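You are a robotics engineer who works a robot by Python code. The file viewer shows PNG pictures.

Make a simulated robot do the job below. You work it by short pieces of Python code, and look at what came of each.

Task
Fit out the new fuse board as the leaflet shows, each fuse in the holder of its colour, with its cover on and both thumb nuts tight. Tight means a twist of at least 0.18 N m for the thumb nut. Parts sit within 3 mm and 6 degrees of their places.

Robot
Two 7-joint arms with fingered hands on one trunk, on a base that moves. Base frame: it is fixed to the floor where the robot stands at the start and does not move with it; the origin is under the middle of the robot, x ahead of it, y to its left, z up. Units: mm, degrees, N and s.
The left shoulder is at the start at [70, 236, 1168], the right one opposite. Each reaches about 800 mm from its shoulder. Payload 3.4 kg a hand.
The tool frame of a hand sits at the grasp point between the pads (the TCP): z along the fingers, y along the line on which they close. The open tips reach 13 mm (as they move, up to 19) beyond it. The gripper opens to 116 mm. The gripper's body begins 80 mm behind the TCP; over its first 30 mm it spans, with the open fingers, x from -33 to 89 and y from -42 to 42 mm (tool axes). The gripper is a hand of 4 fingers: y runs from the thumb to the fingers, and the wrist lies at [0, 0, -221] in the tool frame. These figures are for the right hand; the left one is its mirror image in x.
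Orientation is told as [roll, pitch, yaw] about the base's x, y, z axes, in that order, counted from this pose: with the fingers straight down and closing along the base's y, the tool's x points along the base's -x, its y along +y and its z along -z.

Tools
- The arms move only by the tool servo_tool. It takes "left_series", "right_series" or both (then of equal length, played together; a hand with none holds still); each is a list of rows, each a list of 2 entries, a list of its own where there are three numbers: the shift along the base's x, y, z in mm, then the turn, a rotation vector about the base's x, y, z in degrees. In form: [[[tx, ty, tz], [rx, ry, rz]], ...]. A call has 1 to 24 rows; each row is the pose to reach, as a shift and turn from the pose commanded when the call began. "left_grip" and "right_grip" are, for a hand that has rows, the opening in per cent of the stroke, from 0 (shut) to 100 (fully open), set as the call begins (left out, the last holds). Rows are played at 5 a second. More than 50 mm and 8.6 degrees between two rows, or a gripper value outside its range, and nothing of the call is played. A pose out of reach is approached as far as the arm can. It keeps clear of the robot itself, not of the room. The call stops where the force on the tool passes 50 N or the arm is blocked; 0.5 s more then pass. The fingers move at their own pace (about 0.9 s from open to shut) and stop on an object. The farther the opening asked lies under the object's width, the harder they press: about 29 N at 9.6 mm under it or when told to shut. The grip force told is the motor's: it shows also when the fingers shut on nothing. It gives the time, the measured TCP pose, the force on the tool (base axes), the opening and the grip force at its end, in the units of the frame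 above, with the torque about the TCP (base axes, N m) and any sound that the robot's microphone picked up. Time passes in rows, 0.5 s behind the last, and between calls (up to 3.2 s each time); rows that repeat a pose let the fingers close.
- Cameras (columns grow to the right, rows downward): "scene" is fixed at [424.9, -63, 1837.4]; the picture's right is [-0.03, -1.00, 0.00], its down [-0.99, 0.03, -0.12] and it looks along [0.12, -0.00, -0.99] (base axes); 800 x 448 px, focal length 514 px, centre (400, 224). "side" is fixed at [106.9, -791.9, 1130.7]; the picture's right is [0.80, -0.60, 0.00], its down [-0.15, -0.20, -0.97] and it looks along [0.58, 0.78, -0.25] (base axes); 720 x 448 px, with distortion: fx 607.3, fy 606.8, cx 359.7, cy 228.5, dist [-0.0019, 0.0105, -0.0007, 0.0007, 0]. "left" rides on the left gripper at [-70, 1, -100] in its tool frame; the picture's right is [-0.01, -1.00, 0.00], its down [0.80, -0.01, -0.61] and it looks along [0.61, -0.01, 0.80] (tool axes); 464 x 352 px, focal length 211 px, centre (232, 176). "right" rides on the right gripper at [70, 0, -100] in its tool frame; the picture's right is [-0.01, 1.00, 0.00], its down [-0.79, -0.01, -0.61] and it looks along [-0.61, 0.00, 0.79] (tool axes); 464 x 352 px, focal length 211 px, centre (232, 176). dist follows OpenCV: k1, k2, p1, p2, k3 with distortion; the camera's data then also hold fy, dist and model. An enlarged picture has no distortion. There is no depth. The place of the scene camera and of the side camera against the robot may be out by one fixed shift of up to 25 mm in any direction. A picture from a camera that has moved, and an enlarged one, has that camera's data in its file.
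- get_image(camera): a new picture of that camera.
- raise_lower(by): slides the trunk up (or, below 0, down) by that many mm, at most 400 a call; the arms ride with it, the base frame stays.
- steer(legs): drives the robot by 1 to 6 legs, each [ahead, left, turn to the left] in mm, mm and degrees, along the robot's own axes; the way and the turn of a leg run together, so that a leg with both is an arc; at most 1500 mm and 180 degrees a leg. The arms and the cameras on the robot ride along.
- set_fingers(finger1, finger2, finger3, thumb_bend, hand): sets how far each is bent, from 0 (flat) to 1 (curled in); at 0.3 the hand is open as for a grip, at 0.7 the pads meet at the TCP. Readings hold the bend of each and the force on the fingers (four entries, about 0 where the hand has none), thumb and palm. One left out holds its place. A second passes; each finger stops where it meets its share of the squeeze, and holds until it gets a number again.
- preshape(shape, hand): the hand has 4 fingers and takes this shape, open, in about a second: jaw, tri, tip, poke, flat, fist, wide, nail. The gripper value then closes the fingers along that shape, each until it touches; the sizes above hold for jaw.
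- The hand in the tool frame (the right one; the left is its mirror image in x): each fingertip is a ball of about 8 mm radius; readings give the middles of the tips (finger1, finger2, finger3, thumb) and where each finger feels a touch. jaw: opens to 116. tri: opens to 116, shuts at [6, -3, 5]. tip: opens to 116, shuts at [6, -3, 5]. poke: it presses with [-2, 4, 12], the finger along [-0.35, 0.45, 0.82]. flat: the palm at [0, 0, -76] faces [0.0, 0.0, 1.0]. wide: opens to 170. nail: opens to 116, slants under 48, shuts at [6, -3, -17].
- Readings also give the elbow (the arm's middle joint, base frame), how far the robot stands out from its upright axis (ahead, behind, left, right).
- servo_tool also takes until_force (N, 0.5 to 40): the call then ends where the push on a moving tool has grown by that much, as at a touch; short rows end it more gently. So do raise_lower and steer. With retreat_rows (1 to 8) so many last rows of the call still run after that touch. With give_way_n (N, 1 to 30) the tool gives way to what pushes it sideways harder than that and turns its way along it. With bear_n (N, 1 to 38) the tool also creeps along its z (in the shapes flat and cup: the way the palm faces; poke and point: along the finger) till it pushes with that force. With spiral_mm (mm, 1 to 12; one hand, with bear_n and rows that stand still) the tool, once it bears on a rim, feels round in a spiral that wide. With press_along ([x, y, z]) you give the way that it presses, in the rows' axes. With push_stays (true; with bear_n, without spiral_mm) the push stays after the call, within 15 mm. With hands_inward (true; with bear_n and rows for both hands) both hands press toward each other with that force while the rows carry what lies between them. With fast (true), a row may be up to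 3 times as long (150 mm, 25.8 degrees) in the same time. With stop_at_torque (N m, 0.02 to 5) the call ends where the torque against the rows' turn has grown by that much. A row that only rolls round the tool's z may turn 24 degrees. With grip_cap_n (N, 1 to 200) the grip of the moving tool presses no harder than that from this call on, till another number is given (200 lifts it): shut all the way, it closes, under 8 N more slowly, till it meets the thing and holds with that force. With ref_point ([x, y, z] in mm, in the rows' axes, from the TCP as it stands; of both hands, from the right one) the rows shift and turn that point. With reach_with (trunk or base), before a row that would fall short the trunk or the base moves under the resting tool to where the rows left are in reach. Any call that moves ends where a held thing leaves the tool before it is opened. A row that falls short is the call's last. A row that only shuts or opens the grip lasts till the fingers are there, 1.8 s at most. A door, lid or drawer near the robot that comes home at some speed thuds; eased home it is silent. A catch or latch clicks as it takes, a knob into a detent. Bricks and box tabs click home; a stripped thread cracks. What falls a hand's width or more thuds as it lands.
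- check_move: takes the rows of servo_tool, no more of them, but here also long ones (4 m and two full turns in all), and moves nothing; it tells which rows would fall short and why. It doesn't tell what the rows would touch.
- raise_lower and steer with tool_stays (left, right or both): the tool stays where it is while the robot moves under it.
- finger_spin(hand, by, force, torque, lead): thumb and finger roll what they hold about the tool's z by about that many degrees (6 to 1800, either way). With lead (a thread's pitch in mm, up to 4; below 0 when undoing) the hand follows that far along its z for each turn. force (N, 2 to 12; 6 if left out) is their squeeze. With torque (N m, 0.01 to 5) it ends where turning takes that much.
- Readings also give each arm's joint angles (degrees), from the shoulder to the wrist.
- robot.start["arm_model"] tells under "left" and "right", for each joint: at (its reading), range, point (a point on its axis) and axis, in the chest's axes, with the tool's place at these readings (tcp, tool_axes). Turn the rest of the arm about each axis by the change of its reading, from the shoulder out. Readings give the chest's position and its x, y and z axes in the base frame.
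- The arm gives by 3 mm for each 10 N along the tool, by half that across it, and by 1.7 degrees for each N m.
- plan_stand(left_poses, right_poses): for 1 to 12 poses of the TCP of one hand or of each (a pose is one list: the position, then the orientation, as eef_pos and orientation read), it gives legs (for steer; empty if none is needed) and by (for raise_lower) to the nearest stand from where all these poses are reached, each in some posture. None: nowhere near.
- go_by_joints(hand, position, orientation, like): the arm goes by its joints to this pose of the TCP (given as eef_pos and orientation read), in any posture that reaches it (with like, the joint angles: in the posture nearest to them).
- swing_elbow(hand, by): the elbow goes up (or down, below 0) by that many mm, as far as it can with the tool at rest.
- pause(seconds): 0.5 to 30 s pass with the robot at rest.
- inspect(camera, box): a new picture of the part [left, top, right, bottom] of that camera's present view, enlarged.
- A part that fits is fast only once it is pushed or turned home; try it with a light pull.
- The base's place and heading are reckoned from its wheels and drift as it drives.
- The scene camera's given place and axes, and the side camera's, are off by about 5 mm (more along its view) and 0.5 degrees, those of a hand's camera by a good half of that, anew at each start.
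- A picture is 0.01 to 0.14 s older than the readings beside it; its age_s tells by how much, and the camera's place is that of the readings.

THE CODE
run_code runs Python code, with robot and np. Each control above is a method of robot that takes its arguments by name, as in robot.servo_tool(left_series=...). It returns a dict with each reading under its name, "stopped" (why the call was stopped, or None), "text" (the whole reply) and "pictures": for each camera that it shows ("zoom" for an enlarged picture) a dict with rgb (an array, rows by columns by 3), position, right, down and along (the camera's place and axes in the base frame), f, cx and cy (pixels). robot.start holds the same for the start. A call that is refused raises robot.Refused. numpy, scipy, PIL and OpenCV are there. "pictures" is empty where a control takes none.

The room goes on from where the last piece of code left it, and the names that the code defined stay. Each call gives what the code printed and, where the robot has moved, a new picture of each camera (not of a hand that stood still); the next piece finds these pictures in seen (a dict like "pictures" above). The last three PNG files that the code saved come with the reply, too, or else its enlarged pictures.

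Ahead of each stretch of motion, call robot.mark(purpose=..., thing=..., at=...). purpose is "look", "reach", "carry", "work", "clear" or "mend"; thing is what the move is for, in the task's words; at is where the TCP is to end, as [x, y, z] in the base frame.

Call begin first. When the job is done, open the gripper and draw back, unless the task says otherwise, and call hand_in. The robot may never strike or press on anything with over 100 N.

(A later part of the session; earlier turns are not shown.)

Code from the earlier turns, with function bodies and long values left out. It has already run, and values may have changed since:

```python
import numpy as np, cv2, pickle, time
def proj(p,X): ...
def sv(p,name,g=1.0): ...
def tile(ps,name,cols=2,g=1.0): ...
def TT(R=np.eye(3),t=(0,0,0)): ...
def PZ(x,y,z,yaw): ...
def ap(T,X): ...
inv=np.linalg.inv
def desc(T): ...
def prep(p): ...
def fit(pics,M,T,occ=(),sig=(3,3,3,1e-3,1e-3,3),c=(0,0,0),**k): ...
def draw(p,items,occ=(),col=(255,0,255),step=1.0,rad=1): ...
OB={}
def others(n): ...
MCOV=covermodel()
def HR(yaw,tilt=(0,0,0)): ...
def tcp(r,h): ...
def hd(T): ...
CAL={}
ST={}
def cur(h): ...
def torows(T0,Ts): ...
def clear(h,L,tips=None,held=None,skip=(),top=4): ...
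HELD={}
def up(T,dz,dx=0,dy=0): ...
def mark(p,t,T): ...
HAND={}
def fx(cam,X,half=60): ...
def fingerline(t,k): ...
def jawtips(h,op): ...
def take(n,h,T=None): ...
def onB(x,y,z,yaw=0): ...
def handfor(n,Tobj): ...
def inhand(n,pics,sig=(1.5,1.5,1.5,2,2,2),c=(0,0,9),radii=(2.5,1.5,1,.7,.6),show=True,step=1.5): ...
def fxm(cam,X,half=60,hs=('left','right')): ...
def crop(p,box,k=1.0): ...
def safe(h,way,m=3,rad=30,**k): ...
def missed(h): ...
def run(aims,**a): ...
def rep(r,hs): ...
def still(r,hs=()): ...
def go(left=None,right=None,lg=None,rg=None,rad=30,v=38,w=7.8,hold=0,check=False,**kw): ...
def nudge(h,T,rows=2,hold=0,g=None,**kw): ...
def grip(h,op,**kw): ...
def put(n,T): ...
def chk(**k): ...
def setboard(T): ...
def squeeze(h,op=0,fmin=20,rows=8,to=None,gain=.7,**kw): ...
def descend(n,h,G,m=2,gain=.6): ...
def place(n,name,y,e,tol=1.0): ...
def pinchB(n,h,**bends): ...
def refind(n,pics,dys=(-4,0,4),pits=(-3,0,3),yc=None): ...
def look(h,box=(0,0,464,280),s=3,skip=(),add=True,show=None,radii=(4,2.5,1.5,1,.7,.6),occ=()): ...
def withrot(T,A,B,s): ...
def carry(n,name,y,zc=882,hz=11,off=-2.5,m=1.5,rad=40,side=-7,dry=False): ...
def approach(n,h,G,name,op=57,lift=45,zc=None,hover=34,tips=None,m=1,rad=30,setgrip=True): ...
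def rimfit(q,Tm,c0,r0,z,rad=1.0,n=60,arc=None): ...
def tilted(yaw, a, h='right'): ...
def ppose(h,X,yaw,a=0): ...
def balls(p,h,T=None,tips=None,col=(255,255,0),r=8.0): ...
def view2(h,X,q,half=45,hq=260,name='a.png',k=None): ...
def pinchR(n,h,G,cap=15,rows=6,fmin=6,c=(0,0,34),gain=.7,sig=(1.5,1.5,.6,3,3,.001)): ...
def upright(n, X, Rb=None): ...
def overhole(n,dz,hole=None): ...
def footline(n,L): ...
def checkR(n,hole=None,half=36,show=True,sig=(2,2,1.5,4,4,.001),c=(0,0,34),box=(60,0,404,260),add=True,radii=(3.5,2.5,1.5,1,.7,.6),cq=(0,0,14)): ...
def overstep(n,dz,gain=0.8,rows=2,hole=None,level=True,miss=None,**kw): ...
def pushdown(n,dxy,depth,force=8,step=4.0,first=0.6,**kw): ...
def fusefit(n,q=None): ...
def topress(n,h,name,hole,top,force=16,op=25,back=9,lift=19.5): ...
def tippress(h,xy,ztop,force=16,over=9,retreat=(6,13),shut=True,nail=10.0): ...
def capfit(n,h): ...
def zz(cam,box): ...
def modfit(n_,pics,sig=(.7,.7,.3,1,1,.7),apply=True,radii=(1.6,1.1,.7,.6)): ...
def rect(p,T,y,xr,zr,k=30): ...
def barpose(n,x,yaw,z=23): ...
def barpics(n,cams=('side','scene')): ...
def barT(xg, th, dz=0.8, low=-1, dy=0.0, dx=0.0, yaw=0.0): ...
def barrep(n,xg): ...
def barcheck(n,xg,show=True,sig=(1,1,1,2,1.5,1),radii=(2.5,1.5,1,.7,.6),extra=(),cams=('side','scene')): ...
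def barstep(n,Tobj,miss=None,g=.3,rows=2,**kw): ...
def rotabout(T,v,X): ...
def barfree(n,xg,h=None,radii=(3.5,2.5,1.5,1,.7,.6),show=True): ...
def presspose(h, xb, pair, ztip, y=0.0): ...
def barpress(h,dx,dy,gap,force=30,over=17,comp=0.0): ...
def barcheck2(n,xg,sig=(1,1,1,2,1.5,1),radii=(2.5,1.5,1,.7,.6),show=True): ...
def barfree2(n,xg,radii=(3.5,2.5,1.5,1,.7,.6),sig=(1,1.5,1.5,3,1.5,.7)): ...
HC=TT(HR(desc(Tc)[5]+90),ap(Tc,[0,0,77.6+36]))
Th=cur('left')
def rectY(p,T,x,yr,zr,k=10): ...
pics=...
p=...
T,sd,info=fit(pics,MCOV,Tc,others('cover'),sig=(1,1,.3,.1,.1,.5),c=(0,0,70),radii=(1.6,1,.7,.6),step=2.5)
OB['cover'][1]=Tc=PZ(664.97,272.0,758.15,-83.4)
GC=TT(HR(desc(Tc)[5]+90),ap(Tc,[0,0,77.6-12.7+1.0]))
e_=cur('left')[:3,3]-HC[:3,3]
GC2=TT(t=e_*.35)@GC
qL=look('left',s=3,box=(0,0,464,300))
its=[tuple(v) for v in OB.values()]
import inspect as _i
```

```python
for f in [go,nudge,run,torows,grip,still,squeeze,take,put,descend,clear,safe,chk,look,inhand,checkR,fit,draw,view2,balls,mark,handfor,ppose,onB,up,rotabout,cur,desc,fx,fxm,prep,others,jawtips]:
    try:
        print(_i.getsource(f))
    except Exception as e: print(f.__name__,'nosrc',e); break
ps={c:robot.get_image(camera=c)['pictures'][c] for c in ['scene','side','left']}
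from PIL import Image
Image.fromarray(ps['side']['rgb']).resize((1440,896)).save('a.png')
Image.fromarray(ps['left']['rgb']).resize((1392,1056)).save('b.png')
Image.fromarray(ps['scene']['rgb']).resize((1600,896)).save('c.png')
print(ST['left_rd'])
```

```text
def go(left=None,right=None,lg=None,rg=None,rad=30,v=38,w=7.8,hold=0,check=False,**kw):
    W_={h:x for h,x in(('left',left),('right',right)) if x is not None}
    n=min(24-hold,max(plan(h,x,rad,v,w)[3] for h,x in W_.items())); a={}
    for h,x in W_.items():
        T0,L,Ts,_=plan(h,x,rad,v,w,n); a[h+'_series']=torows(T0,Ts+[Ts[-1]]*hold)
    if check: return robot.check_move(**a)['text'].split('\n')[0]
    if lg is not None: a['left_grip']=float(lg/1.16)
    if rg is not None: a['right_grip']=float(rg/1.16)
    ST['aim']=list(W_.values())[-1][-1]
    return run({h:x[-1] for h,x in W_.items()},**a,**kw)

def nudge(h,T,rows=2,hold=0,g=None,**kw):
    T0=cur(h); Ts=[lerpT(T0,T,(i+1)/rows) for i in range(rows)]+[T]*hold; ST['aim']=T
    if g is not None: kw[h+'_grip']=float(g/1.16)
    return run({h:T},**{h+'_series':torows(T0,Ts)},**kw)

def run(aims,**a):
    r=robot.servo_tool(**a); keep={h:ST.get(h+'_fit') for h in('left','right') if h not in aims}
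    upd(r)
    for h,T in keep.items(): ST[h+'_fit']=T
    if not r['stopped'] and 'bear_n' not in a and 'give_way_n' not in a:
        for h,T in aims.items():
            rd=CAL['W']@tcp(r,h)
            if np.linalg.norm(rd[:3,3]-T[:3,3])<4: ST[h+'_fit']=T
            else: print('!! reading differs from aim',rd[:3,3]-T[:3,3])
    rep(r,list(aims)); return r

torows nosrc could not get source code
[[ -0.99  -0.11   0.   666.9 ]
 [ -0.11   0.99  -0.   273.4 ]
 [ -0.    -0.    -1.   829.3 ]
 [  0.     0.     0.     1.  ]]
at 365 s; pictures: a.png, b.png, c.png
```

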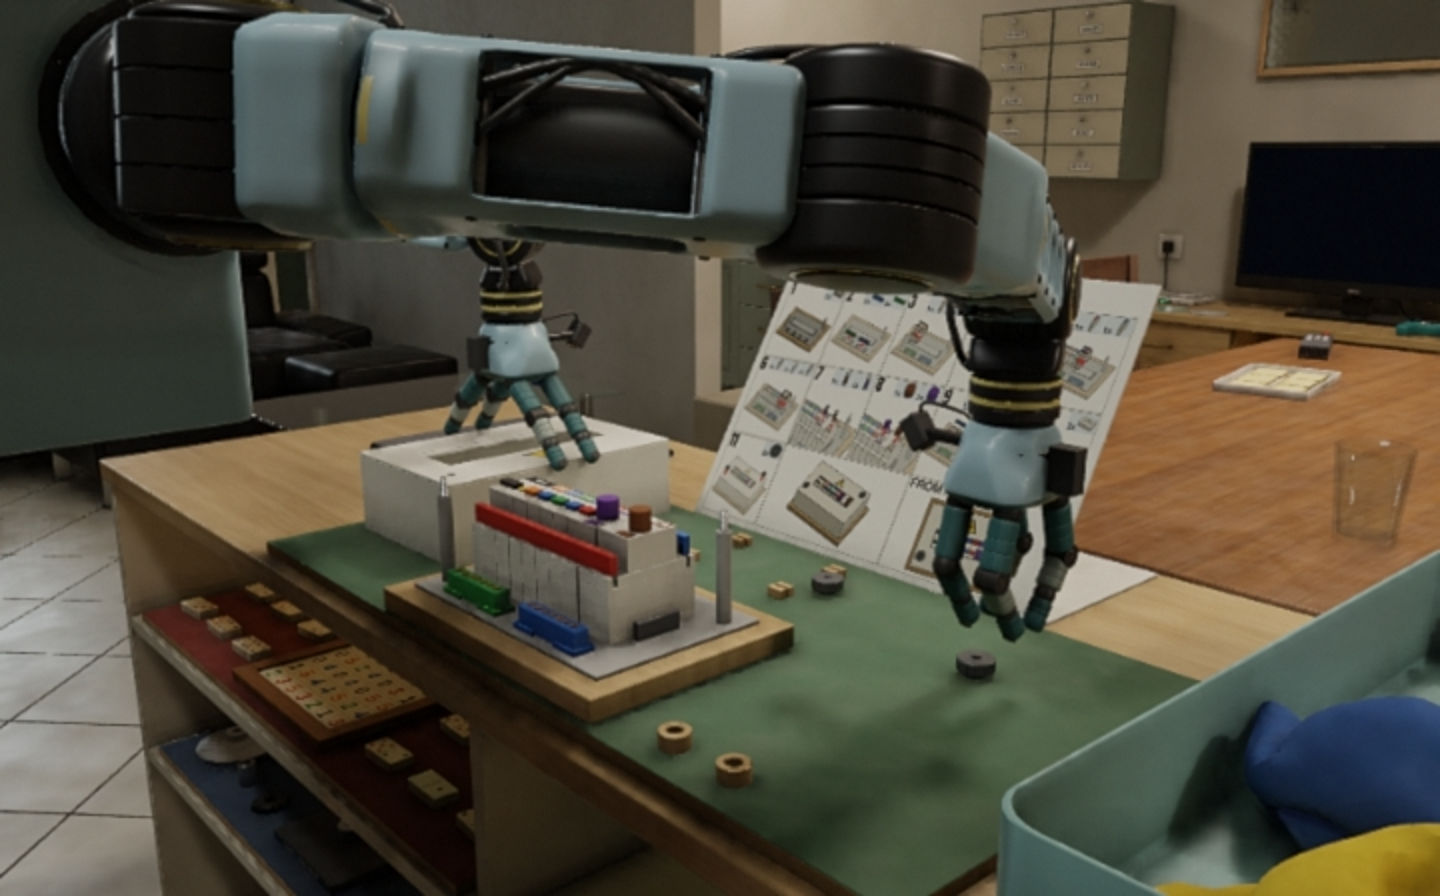

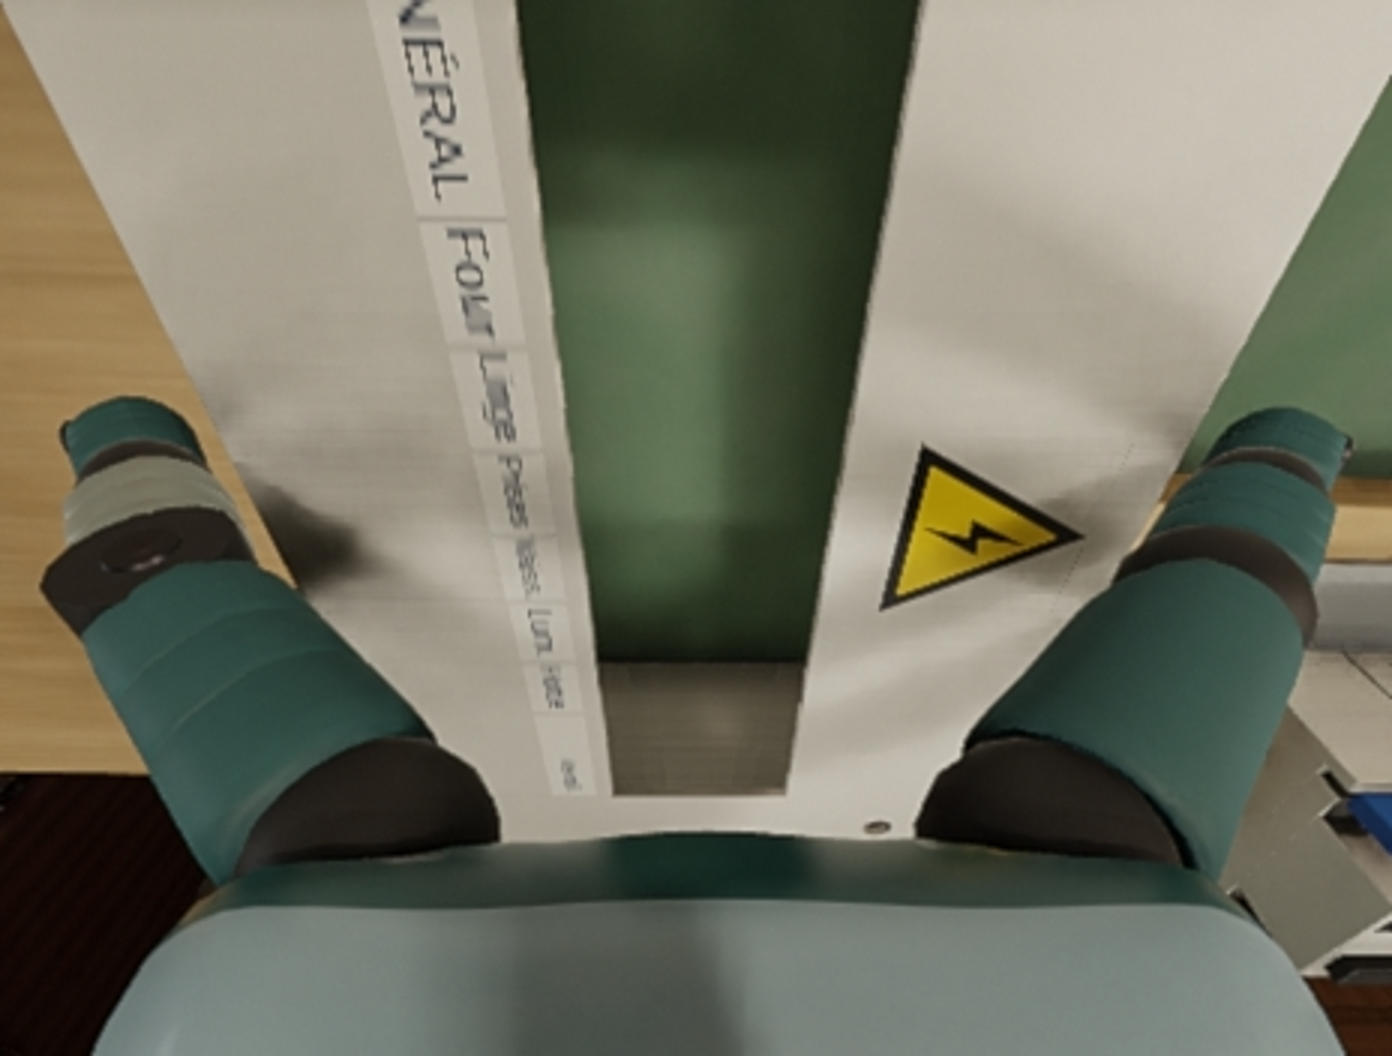

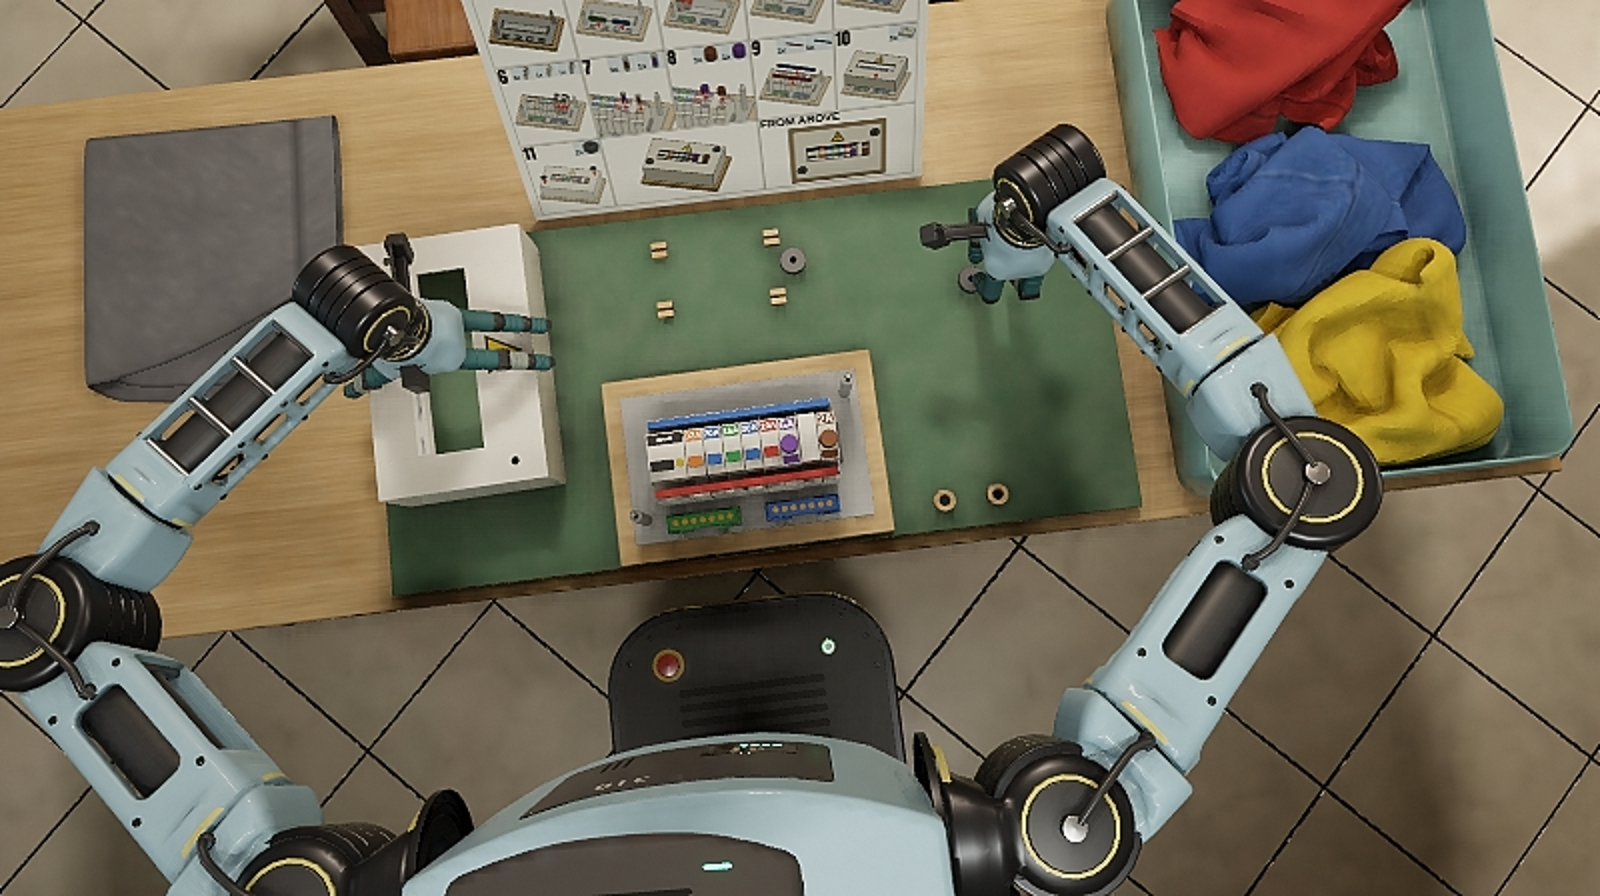

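```python
h='left'
print([k for k in OB]); print(desc(OB['cover'][1]) if 'cover' in OB else None, desc(Tc))
T=up(cur(h),-1.0,0.1,-1.3)
mark('reach','cover',T)
r=squeeze(h,0,fmin=4,rows=6,to=T,gain=1.0,grip_cap_n=16)
print(r['text'])
print(ap(inv(Tc)@cur(h),ST['left_tips']))
```

```text
['main', 'orange', 'blue1', 'green', 'red', 'hP', 'hB', 'blank', 'gblk', 'bblk', 'rbar', 'bbar', 'board', 'cover', 'blue2', 'fuseP', 'fuseB', 'capP', 'capB', 'nutR', 'nutL']
[664.97 272.   758.15   0.     0.   -83.4 ] [664.97 272.   758.15   0.     0.   -83.4 ]
left t 366.5 W [665.48 272.   823.28  -0.25  -0.45   6.63] rd [666.12 272.33 826.64] F [-1.09, 0.74, 4.89] M [-0.08, 0.01, 0.05] open 160.9 ff [5.1, 2.2, 3.0, 0.0, 3.6, 0.0] q [79.0, 49.0, -90.0, 96.0, -98.0, 82.0, -41.0]
left t 367.1 W [665.48 272.   823.28  -0.25  -0.45   6.63] rd [666.02 272.33 826.54] F [-0.75, 0.45, 5.38] M [-0.05, -0.03, 0.03] open 161.1 ff [5.0, 2.2, 3.1, 0.1, 3.6, 0.0] q [79.0, 49.0, -90.0, 96.0, -98.0, 82.0, -41.0]
left t 367.7 W [665.48 272.   823.28  -0.25  -0.45   6.63] rd [666.02 272.43 826.54] F [-0.59, 1.45, 5.39] M [0.01, -0.04, -0.01] open 161.0 ff [5.3, 2.2, 3.0, 0.0, 3.4, 0.1] q [79.0, 49.0, -90.0, 96.0, -98.0, 82.0, -41.0]
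left t 368.3 W [665.48 272.   823.28  -0.25  -0.45   6.63] rd [666.02 272.43 826.64] F [-0.62, 0.89, 6.12] M [-0.04, 0.0, 0.01] open 160.5 ff [5.7, 2.2, 3.0, 0.0, 3.9, 0.1] q [79.0, 49.0, -90.0, 96.0, -98.0, 82.0, -41.0]
left t 368.9 W [665.48 272.   823.28  -0.25  -0.45   6.63] rd [666.02 272.53 826.64] F [-0.81, 1.02, 6.17] M [-0.02, -0.04, -0.01] open 160.5 ff [5.7, 2.2, 2.8, 0.1, 4.2, 0.0] q [79.0, 49.0, -90.0, 96.0, -98.0, 82.0, -41.0]
[[-18.2, 89.4, -10.4], [19.3, 91.2, -10.8], [18.7, -89.1, -9.2], [-19.7, -88.1, -9.6]] [[-19.2, 83.3, -9.3], [18.9, 83.7, -10.5], [19.1, -80.7, -8.2], [-18.7, -81.7, -8.8]]
clock: 368.9
left_eef_pos: [668.3, 273.5, 830.4]
left_orientation: [-0.1, -0.4, 6.8]
left_force: [-0.6, 0.6, 6.3]
left_mean force: [-0.81, 1.02, 6.17]
left_torque: [-0.02, -0.04, -0.01]
left_opening: 160.5
left_gripper_force: 5.4
left_shape: wide
left_bend: [0.03, 0.02, 0.05, 0.21]
left_finger forces: [5.7, 2.2, 2.8, 0.1, 4.2, 0.0]
left_fingertips: [[-18.2, 89.4, -10.4], [19.3, 91.2, -10.8], [18.7, -89.1, -9.2], [-19.7, -88.1, -9.6]]
left_touch: [[-19.2, 83.3, -9.3], [18.9, 83.7, -10.5], [19.1, -80.7, -8.2], [-18.7, -81.7, -8.8]]
left_joint angles: [79.0, 49.4, -89.9, 95.8, -98.3, 81.9, -41.2]
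left_elbow: [420.3, 452.6, 1097.6]
right_eef_pos: [752.6, -273.6, 816.8]
right_orientation: [-0.2, 0.0, -84.8]
right_force: [0.0, 0.1, 0.2]
right_mean force: [0.21, 0.08, -0.02]
right_torque: [0.01, -0.03, -0.01]
right_opening: 7.2
right_gripper_force: 0.1
right_shape: jaw
right_bend: [0.66, 0.67, 0.67, 0.68]
right_finger forces: [0.0, 0.0, 0.0, 0.0, 0.0, 0.0]
right_fingertips: [[19.3, 13.3, 5.2], [-18.7, 12.8, 5.1], [-19.1, -12.6, 5.5], [17.8, -12.4, 5.4]]
right_joint angles: [85.5, 52.8, -100.3, 80.1, -90.4, 75.8, -152.7]
right_elbow: [486.7, -404.7, 1113.8]
trunk travel left (down, up): [-642.0, 298.0]
robot x, y, heading: [193.8, 7.6, 5.0]
stands out: [591.0, 263.0, 490.0, 503.0]
chest position: [196.4, 6.6, 1134.3]
chest axes: [[0.9963, 0.0855, -0.0022], [-0.0855, 0.9963, 0.0003], [0.0023, -0.0001, 1.0]]
stops so far: 1
[[-89.4   18.58  75.28]
 [-91.18 -18.92  75.38]
 [ 89.12 -18.22  74.57]
 [ 88.1   20.18  75.27]]
at 369 s; pictures: scene, left, side
```

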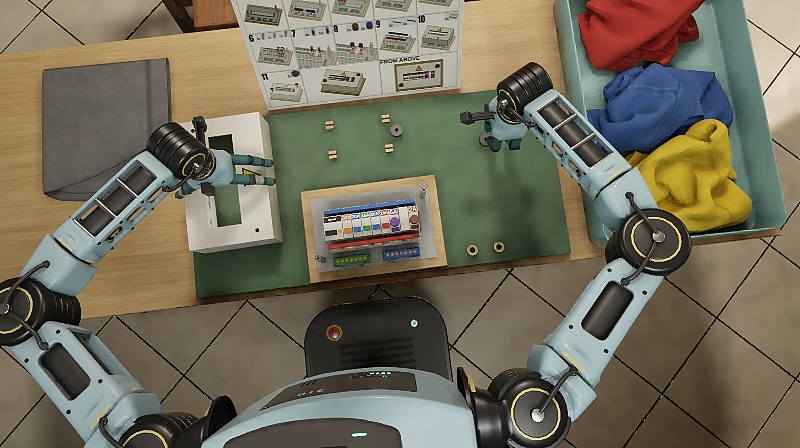

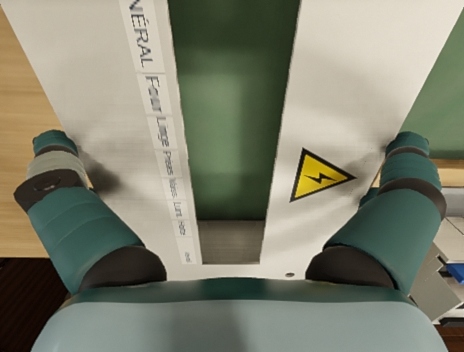

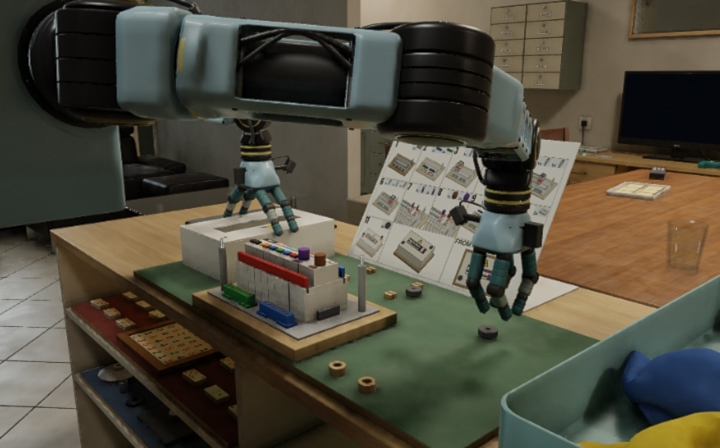

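```python
take('cover','left')
T=up(cur('left'),9)
mark('carry','cover',T)
r=nudge('left',T,rows=4,hold=3)
print(r['left_fingertips'],r.get('left_touch'),r['left_bend'],r['left_gripper_force'])
q=look('left',box=(0,0,464,280),s=3,add=False)
dz=fxm('side',ap(Tc,[0,0,30]),150)
T=inhand('cover',[q,dz],sig=(2,2,5,2,2,1),c=(0,0,77),radii=(4,2.5,1.5,1,.7,.6),step=3)
print(desc(T))
sv(draw(dz,[(MCOV,T)]+others('cover'),step=3),'a.png',1.0)
```

```text
left t 371.0 W [665.48 272.   832.28  -0.25  -0.45   6.63] rd [666.52 271.33 835.64] F [0.01, 0.74, 3.26] M [-0.14, -0.01, 0.06] open 153.3 ff [2.4, 1.4, 2.1, 0.0, 1.8, 0.1] q [80.0, 50.0, -89.0, 96.0, -98.0, 83.0, -41.0]
[[-18.9, 83.9, -5.4], [19.3, 84.8, -6.5], [18.5, -84.0, -5.9], [-19.5, -83.6, -6.1]] [[-19.1, 81.2, -1.2], [18.8, 80.7, -0.6], [19.6, -82.1, -0.2], [-17.9, -82.9, 0.6]] [0.1, 0.09, 0.1, 0.31] 5.0
look left fit-pred [ 1.63  1.78 -0.03] [ 0.09 -0.06 -0.04] sd [1.05 1.33 0.99] (53, 76)
inhand cover moved [-0.86  1.38  0.22] [-1.48  0.2  -0.  ] sd [0.16 0.07 0.1  0.09 0.07 0.07] [(136, 280, 0.14), (144, 525, 0.21)] 
  on board [126.93 275.3   -9.66  -0.17  -1.49 -89.09]
[666.43 272.96 771.68  -0.17  -1.49 -83.4 ]
at 371 s; pictures: scene, left, side, a.png
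```

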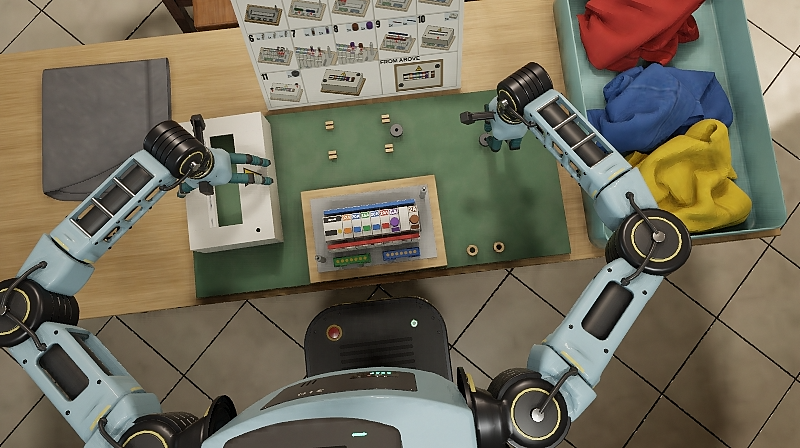

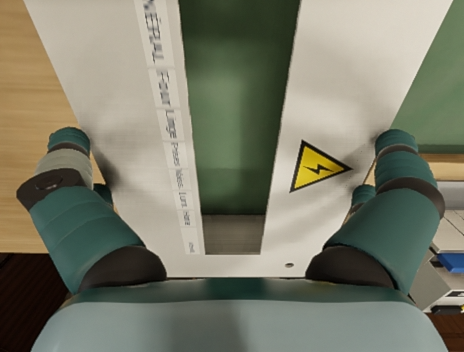

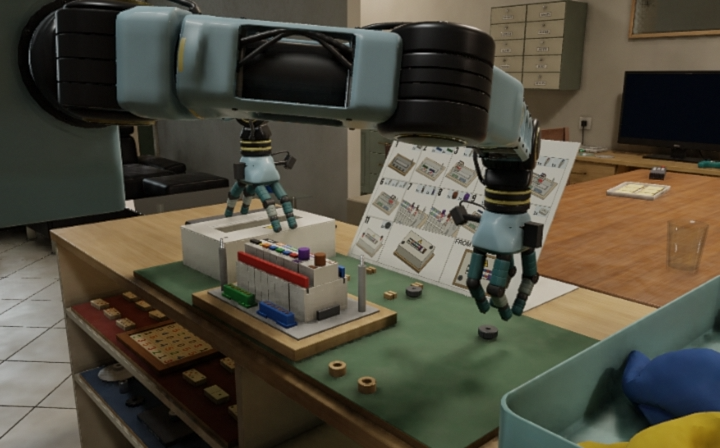

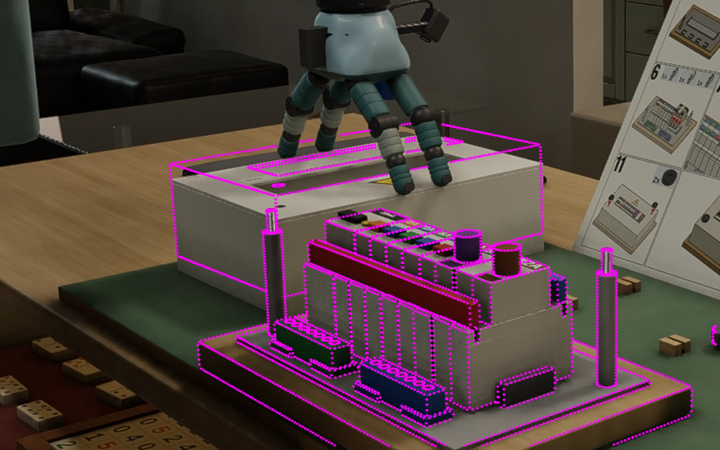

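```python
put('cover',Tc)
ST['left_fit']=CAL['W']@tcp(ST['r'],'left'); print(hd(cur('left')))
print(fingerline(jawtips('left',58)[0],0))
# grasp pose: jaw across far strip; slight tilt so that the outer tips sit deeper
def covgrasp(Tc,depth=1.0,tilt=3.0):
    R0=Tc[:3,:3]@np.array([[0,-1,0],[-1,0,0],[0,0,-1.]])   # tool x,y,z in cover axes
    G=TT(R0,ap(Tc,[52.65,0,77.6-depth+4.5]))
    return rotabout(G,Tc[:3,1]*tilt,ap(Tc,[15.8,0,77.6-depth]))
Gc=covgrasp(Tc); print(hd(Gc),desc(Gc)); print(ap(inv(Tc)@Gc,jawtips('left',58)))
P=up(Gc,30)
way=[up(cur('left'),20),P]
print(hd(P)); chk(left=way,rad=12)
mark('mend','cover',P)
r=go(left=way,lg=116,rad=12,v=22)
r=still(robot.preshape(shape='jaw',hand='left'),['left']); print(r['left_fingertips'])
```

```text
[666.52 271.33 835.64  -0.41  -0.41   6.71]
(array([[-19.  ,  27.5 , -79.  ],
       [-19.  ,  31.22, -73.58],
       [-19.  ,  34.94, -68.17],
       [-19.  ,  38.67, -62.75],
       [-19.  ,  42.39, -57.34],
       [-19.  ,  46.11, -51.92],
       [-19.  ,  49.83, -46.5 ],
       [-19.  ,  53.55, -41.09],
       [-19.  ,  52.05, -36.94],
       [-19.  ,  50.54, -32.8 ],
       [-19.  ,  49.04, -28.66],
       [-19.  ,  47.53, -24.51],
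       [-19.  ,  46.03, -20.37],
       [-19.  ,  44.52, -16.22],
       [-19.  ,  43.02, -12.08],
       [-19.  ,  41.51,  -7.93],
       [-19.  ,  40.01,  -3.79],
       [-19.  ,  38.5 ,   0.36],
       [-19.  ,  37.  ,   4.5 ]]), array([11.  , 11.  , 11.  , 11.  , 11.  , 11.  , 11.  , 11.  , 10.73, 10.45, 10.18,  9.91,  9.64,  9.36,  9.09,  8.82,  8.55,  8.27,  8.  ]))
[671.04 219.52 837.32   3.     0.     6.6 ] [ 671.04  219.52  837.32  177.      0.   -173.4 ]
[[ 15.65  19.    76.61]
 [ 15.65 -19.    76.61]
 [ 89.55 -19.    72.73]
 [ 89.55  19.    72.73]]
[671.04 219.52 867.32   3.     0.     6.6 ]
every row is in reach
left t 372.6 W [671.04 219.52 867.32   3.     0.     6.6 ] rd [670.62 220.24 865.25] F [0.6, 0.4, -0.2] M [0.04, -0.01, 0.0] open 170.0 ff [0.0, 0.0, 0.1, 0.0, 0.1, 0.1] q [85.0, 41.0, -91.0, 96.0, -96.0, 89.0, -33.0]
left t 373.5 W [671.04 219.52 867.32   3.     0.     6.6 ] rd [670.62 220.24 865.05] F [0.0, 0.6, -0.4] M [-0.03, -0.05, 0.0] open 114.7 ff [0.0, 0.1, 0.0, 0.0, 0.0, 0.0] q [85.0, 41.0, -91.0, 96.0, -96.0, 89.0, -33.0]
[[-18.4, 66.9, 3.9], [18.9, 67.4, 4.4], [19.3, -66.6, 3.5], [-19.0, -67.2, 4.6]]
at 373 s; pictures: scene, left, side
```

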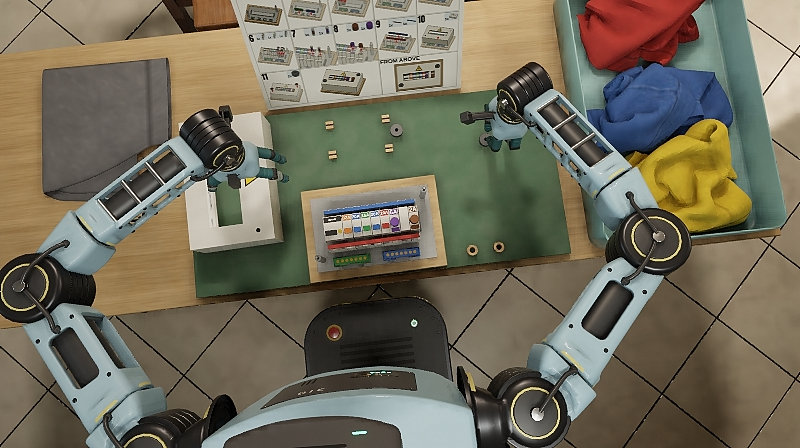

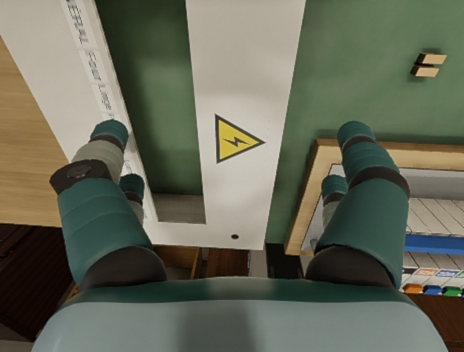

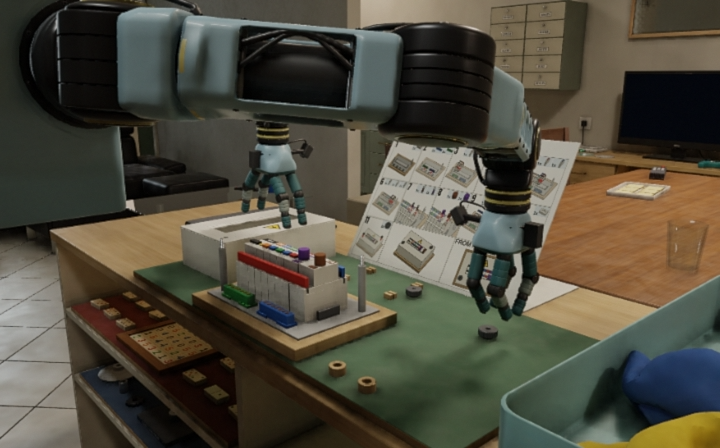

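```python
h='left'
dz=fxm('side',ap(Tc,[0,0,30]),150); sc=fxm('scene',ap(Tc,[0,0,60]),160)
Tn,sd,info=fit([dz,sc],MCOV,Tc,others('cover'),sig=(2,2,.001,.001,.001,1),c=(0,0,77),step=3,radii=(2.5,1.5,1,.7,.6))
print(desc(Tn),sd,info)
OB['cover'][1]=Tn
q=look(h,box=(0,0,464,300),s=3,add=False); print(hd(cur(h)), (CAL['W']@tcp(ST['r'],h))[:3,3])
its=[tuple(v) for v in OB.values()]
sv(balls(draw(q,its,step=3),h) if isinstance(draw(q,its,step=3),dict) else draw(balls(q,h),its,step=3),'a.png',1.0)
d2=fx('side',cur(h)[:3,3]-[0,0,25],90)
sv(draw(balls(crop(d2,(0,0)+d2['rgb'].shape[1::-1],1100/d2['rgb'].shape[1]),h),its,step=3),'b.png',1.0)
```

```text
[665.33 270.   758.15   0.     0.   -83.59] [0.04 0.05 0.   0.   0.   0.03] [(362, 553, 0.31), (391, 556, 0.12)]
look left fit-pred [-1.11 -0.43 -1.62] [0.04 0.36 0.19] sd [0.15 0.29 0.15] (593, 752)
[668.57 220.4  863.21   3.41  -0.02   6.8 ] [670.62 220.24 865.05]
at 373 s; pictures: a.png, b.png
```

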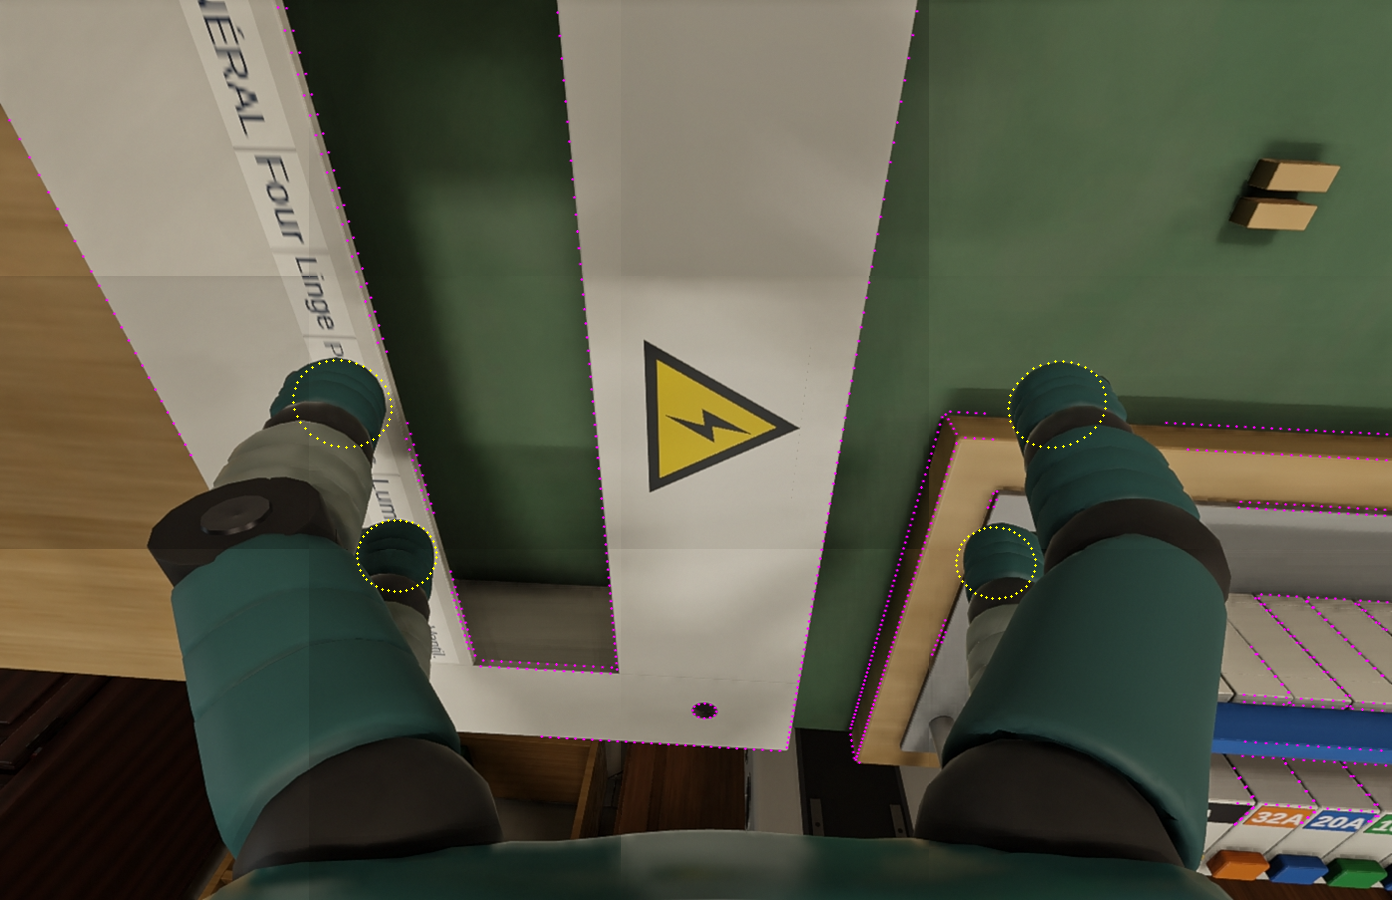

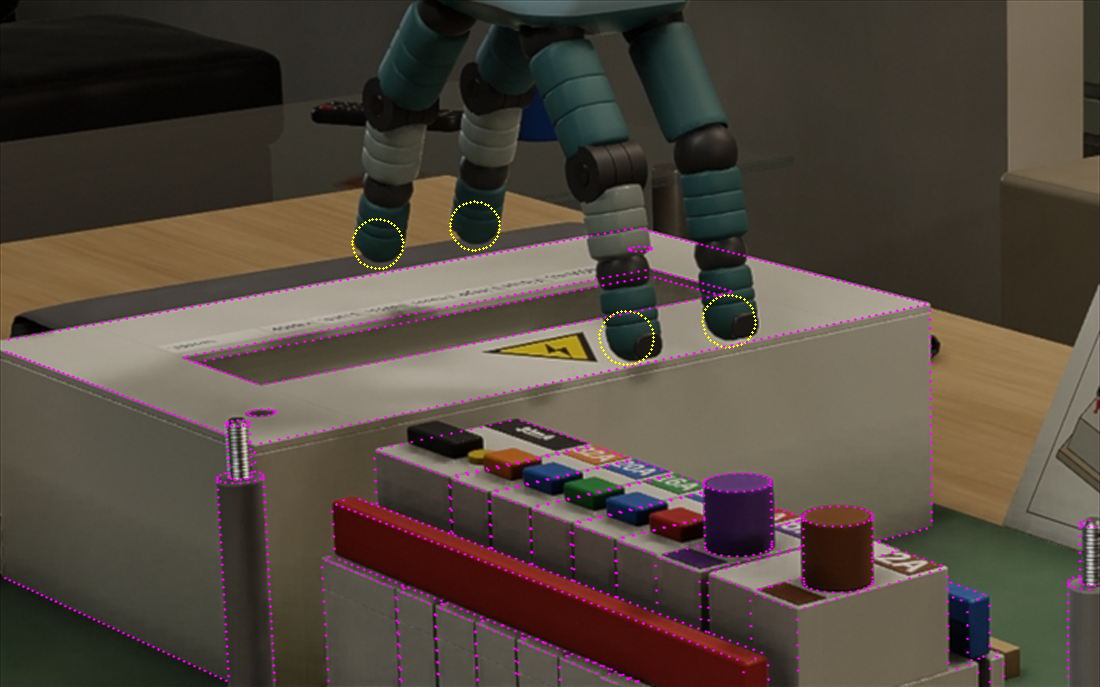

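```python
Tc=OB['cover'][1]
Gc=covgrasp(Tc,depth=0.7)
ST['left_fit']=up(cur('left'),0.8,0.5)
mark('reach','cover',Gc)
r=go(left=[up(Gc,14),Gc],lg=72,v=8)
q=look(h,box=(0,0,464,300),s=3,add=False); print(hd(cur(h)), (CAL['W']@tcp(ST['r'],h))[:3,3], hd(Gc))
print(ap(inv(Tc)@cur(h),ST['left_tips']))
d2=fx('side',cur(h)[:3,3]-[0,0,5],60); its=[tuple(v) for v in OB.values()]
sv(draw(balls(crop(d2,(0,0)+d2['rgb'].shape[1::-1],1100/d2['rgb'].shape[1]),h),its,step=3),'b.png',1.0)
```

```text
left t 375.1 W [671.23 217.49 837.62   3.    -0.     6.41] rd [672.93 217.14 837.35] F [0.4, 0.5, -0.3] M [0.0, 0.01, -0.02] open 71.3 ff [0.1, 0.1, 0.1, 0.0, 0.1, 0.1] q [82.0, 40.0, -92.0, 94.0, -98.0, 86.0, -34.0]
look left fit-pred [-0.27  1.46 -2.37] [-0.07  0.32  0.22] sd [0.14 0.33 0.19] (370, 452)
[672.19 218.5  836.99   2.85   0.18   6.3 ] [672.93 217.14 837.35] [671.23 217.49 837.62   3.    -0.     6.41]
[[  6.9   19.65  76.32]
 [  9.25 -18.26  76.72]
 [ 94.31 -17.73  71.78]
 [ 95.79  20.47  71.9 ]]
at 375 s; pictures: scene, left, side, b.png
```

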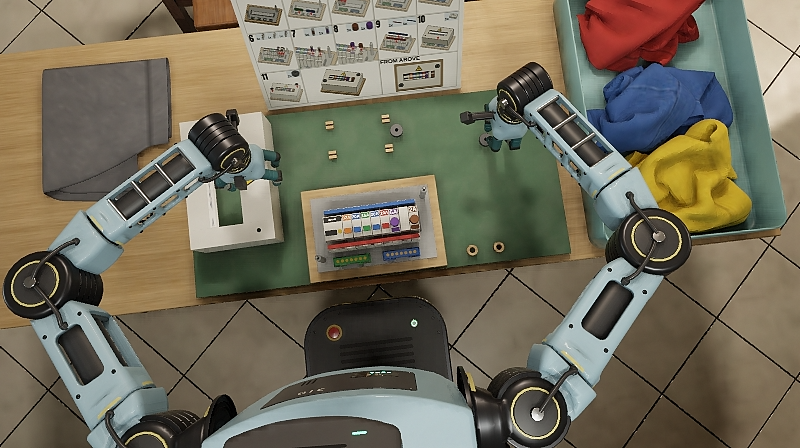

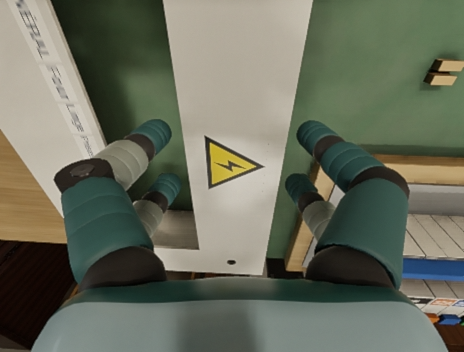

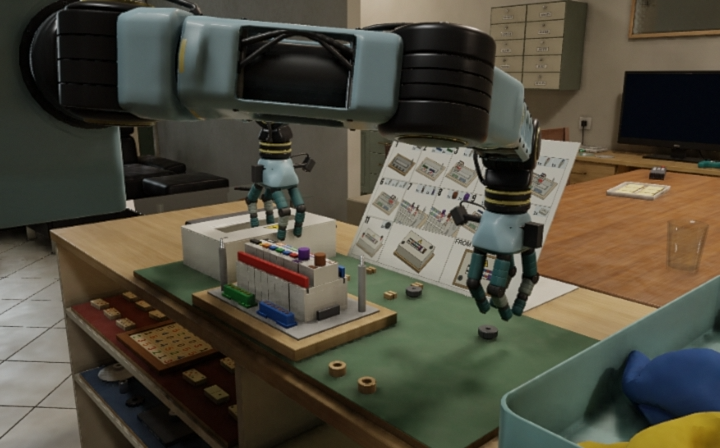

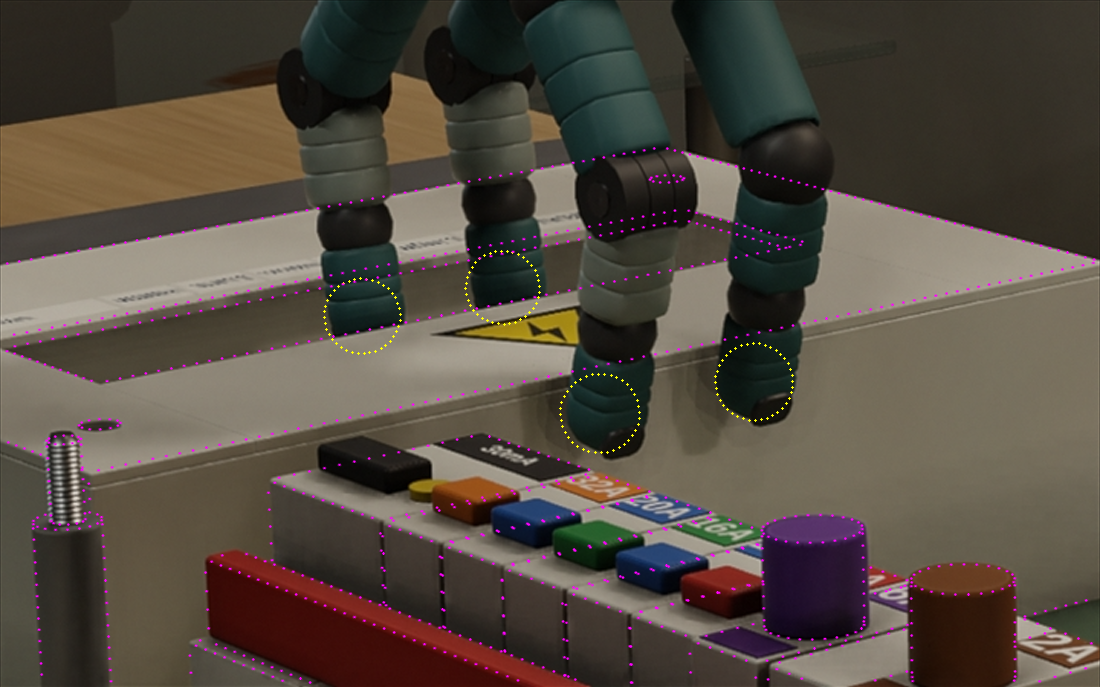

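```python
T=up(cur('left'),0.8,0.1,-1.0)
r=squeeze(h,0,fmin=7,rows=5,to=T,gain=1.0,grip_cap_n=24)
print(ap(inv(Tc)@cur(h),ST['left_tips']))
take('cover','left')
T=up(cur('left'),12)
mark('carry','cover',T)
r=nudge('left',T,rows=4,hold=2)
print(r['left_fingertips'],r.get('left_touch'),r['left_gripper_force'])
```

```text
left t 376.6 W [672.29 217.5  837.79   2.85   0.18   6.3 ] rd [673.93 216.14 837.35] F [0.16, -0.13, 0.03] M [-0.01, 0.05, -0.04] open 51.9 ff [20.3, 20.1, 18.8, 0.0, 21.5, 0.0] q [82.0, 39.0, -92.0, 94.0, -98.0, 86.0, -34.0]
[[-18.7, 34.5, 5.9], [18.9, 33.3, 3.1], [18.7, -34.6, 5.6], [-18.6, -32.8, 4.1]] [[-18.6, 30.0, 4.5], [19.0, 30.5, 4.3], [18.4, -29.1, 4.6], [-18.7, -29.0, 3.3]]
[[ 18.23  19.81  75.41]
 [ 19.5  -17.79  78.26]
 [ 87.19 -17.73  72.39]
 [ 85.54  19.58  73.86]]
left t 377.9 W [672.29 217.5  849.79   2.85   0.18   6.3 ] rd [672.82 215.44 850.85] F [-0.39, 0.04, -2.34] M [-0.15, -0.02, -0.02] open 52.2 ff [22.3, 21.7, 20.6, 0.1, 23.4, 0.1] q [83.0, 40.0, -91.0, 94.0, -97.0, 87.0, -34.0]
[[-18.7, 34.5, 5.9], [18.9, 33.3, 3.1], [19.0, -33.2, 5.2], [-18.6, -32.8, 4.1]] [[-18.6, 29.7, 3.7], [18.4, 30.8, 4.9], [18.9, -29.5, 4.6], [-19.4, -29.3, 4.0]] 24.0
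at 378 s; pictures: scene, left, side
```

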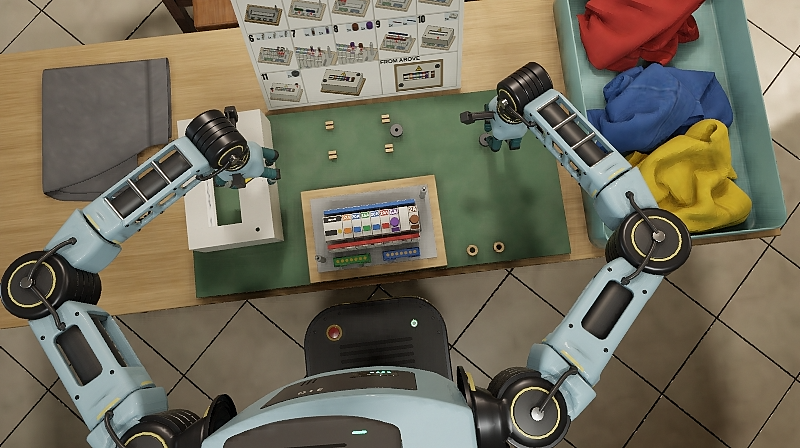

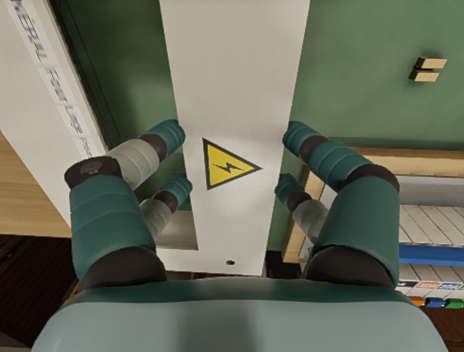

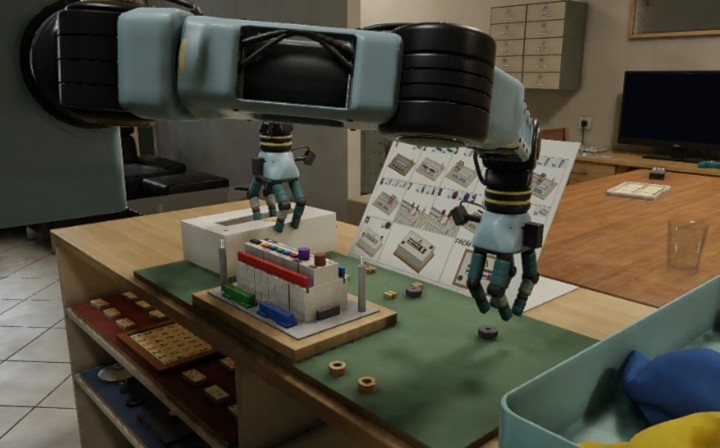

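```python
def covfit(h='left',half=170,sig=(2,2,3,2,2,1),radii=(4,2.5,1.5,1,.7,.6),scene=True):
    q=look(h,box=(0,0,464,300),s=3,add=False)
    X=ap(cur(h)@HELD['cover'],[0,0,45]); dz=fxm('side',X,half); pics=[q,dz]
    if scene: pics.append(fxm('scene',X+[0,0,30],170))
    T=inhand('cover',pics,sig=sig,c=(20,0,77),radii=radii,step=3)
    print(desc(T)); print('tips in cover',ap(inv(T)@cur(h),ST[h+'_tips']))
    return T,pics
T,pics=covfit()
print(hd(cur(h)))
its=[tuple(v) for v in OB.values()]
sv(draw(balls(pics[0],h),its,step=3),'a.png',1.0)
d2=pics[1]; sv(draw(balls(crop(d2,(0,0)+d2['rgb'].shape[1::-1],1400/d2['rgb'].shape[1]),h),its,step=3),'b.png',1.0)
```

```text
look left fit-pred [-0.89  0.7   0.09] [0.17 0.08 0.09] sd [0.62 0.77 0.45] (249, 326)
inhand cover moved [0.03 0.21 0.28] [-0.6  -0.08 -0.  ] sd [0.05 0.05 0.05 0.04 0.03 0.03] [(106, 203, 0.23), (383, 459, 0.19), (369, 549, 0.15)] 
  on board [125.71 269.14  -9.85   0.39  -0.52 -89.32]
[665.82 266.71 771.5    0.39  -0.52 -83.63]
tips in cover [[ 18.43  19.75  75.14]
 [ 19.72 -17.84  77.99]
 [ 85.97 -18.09  71.88]
 [ 85.71  19.52  72.88]]
[672.1  214.63 851.     2.93  -0.2    6.26]
at 378 s; pictures: a.png, b.png
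```

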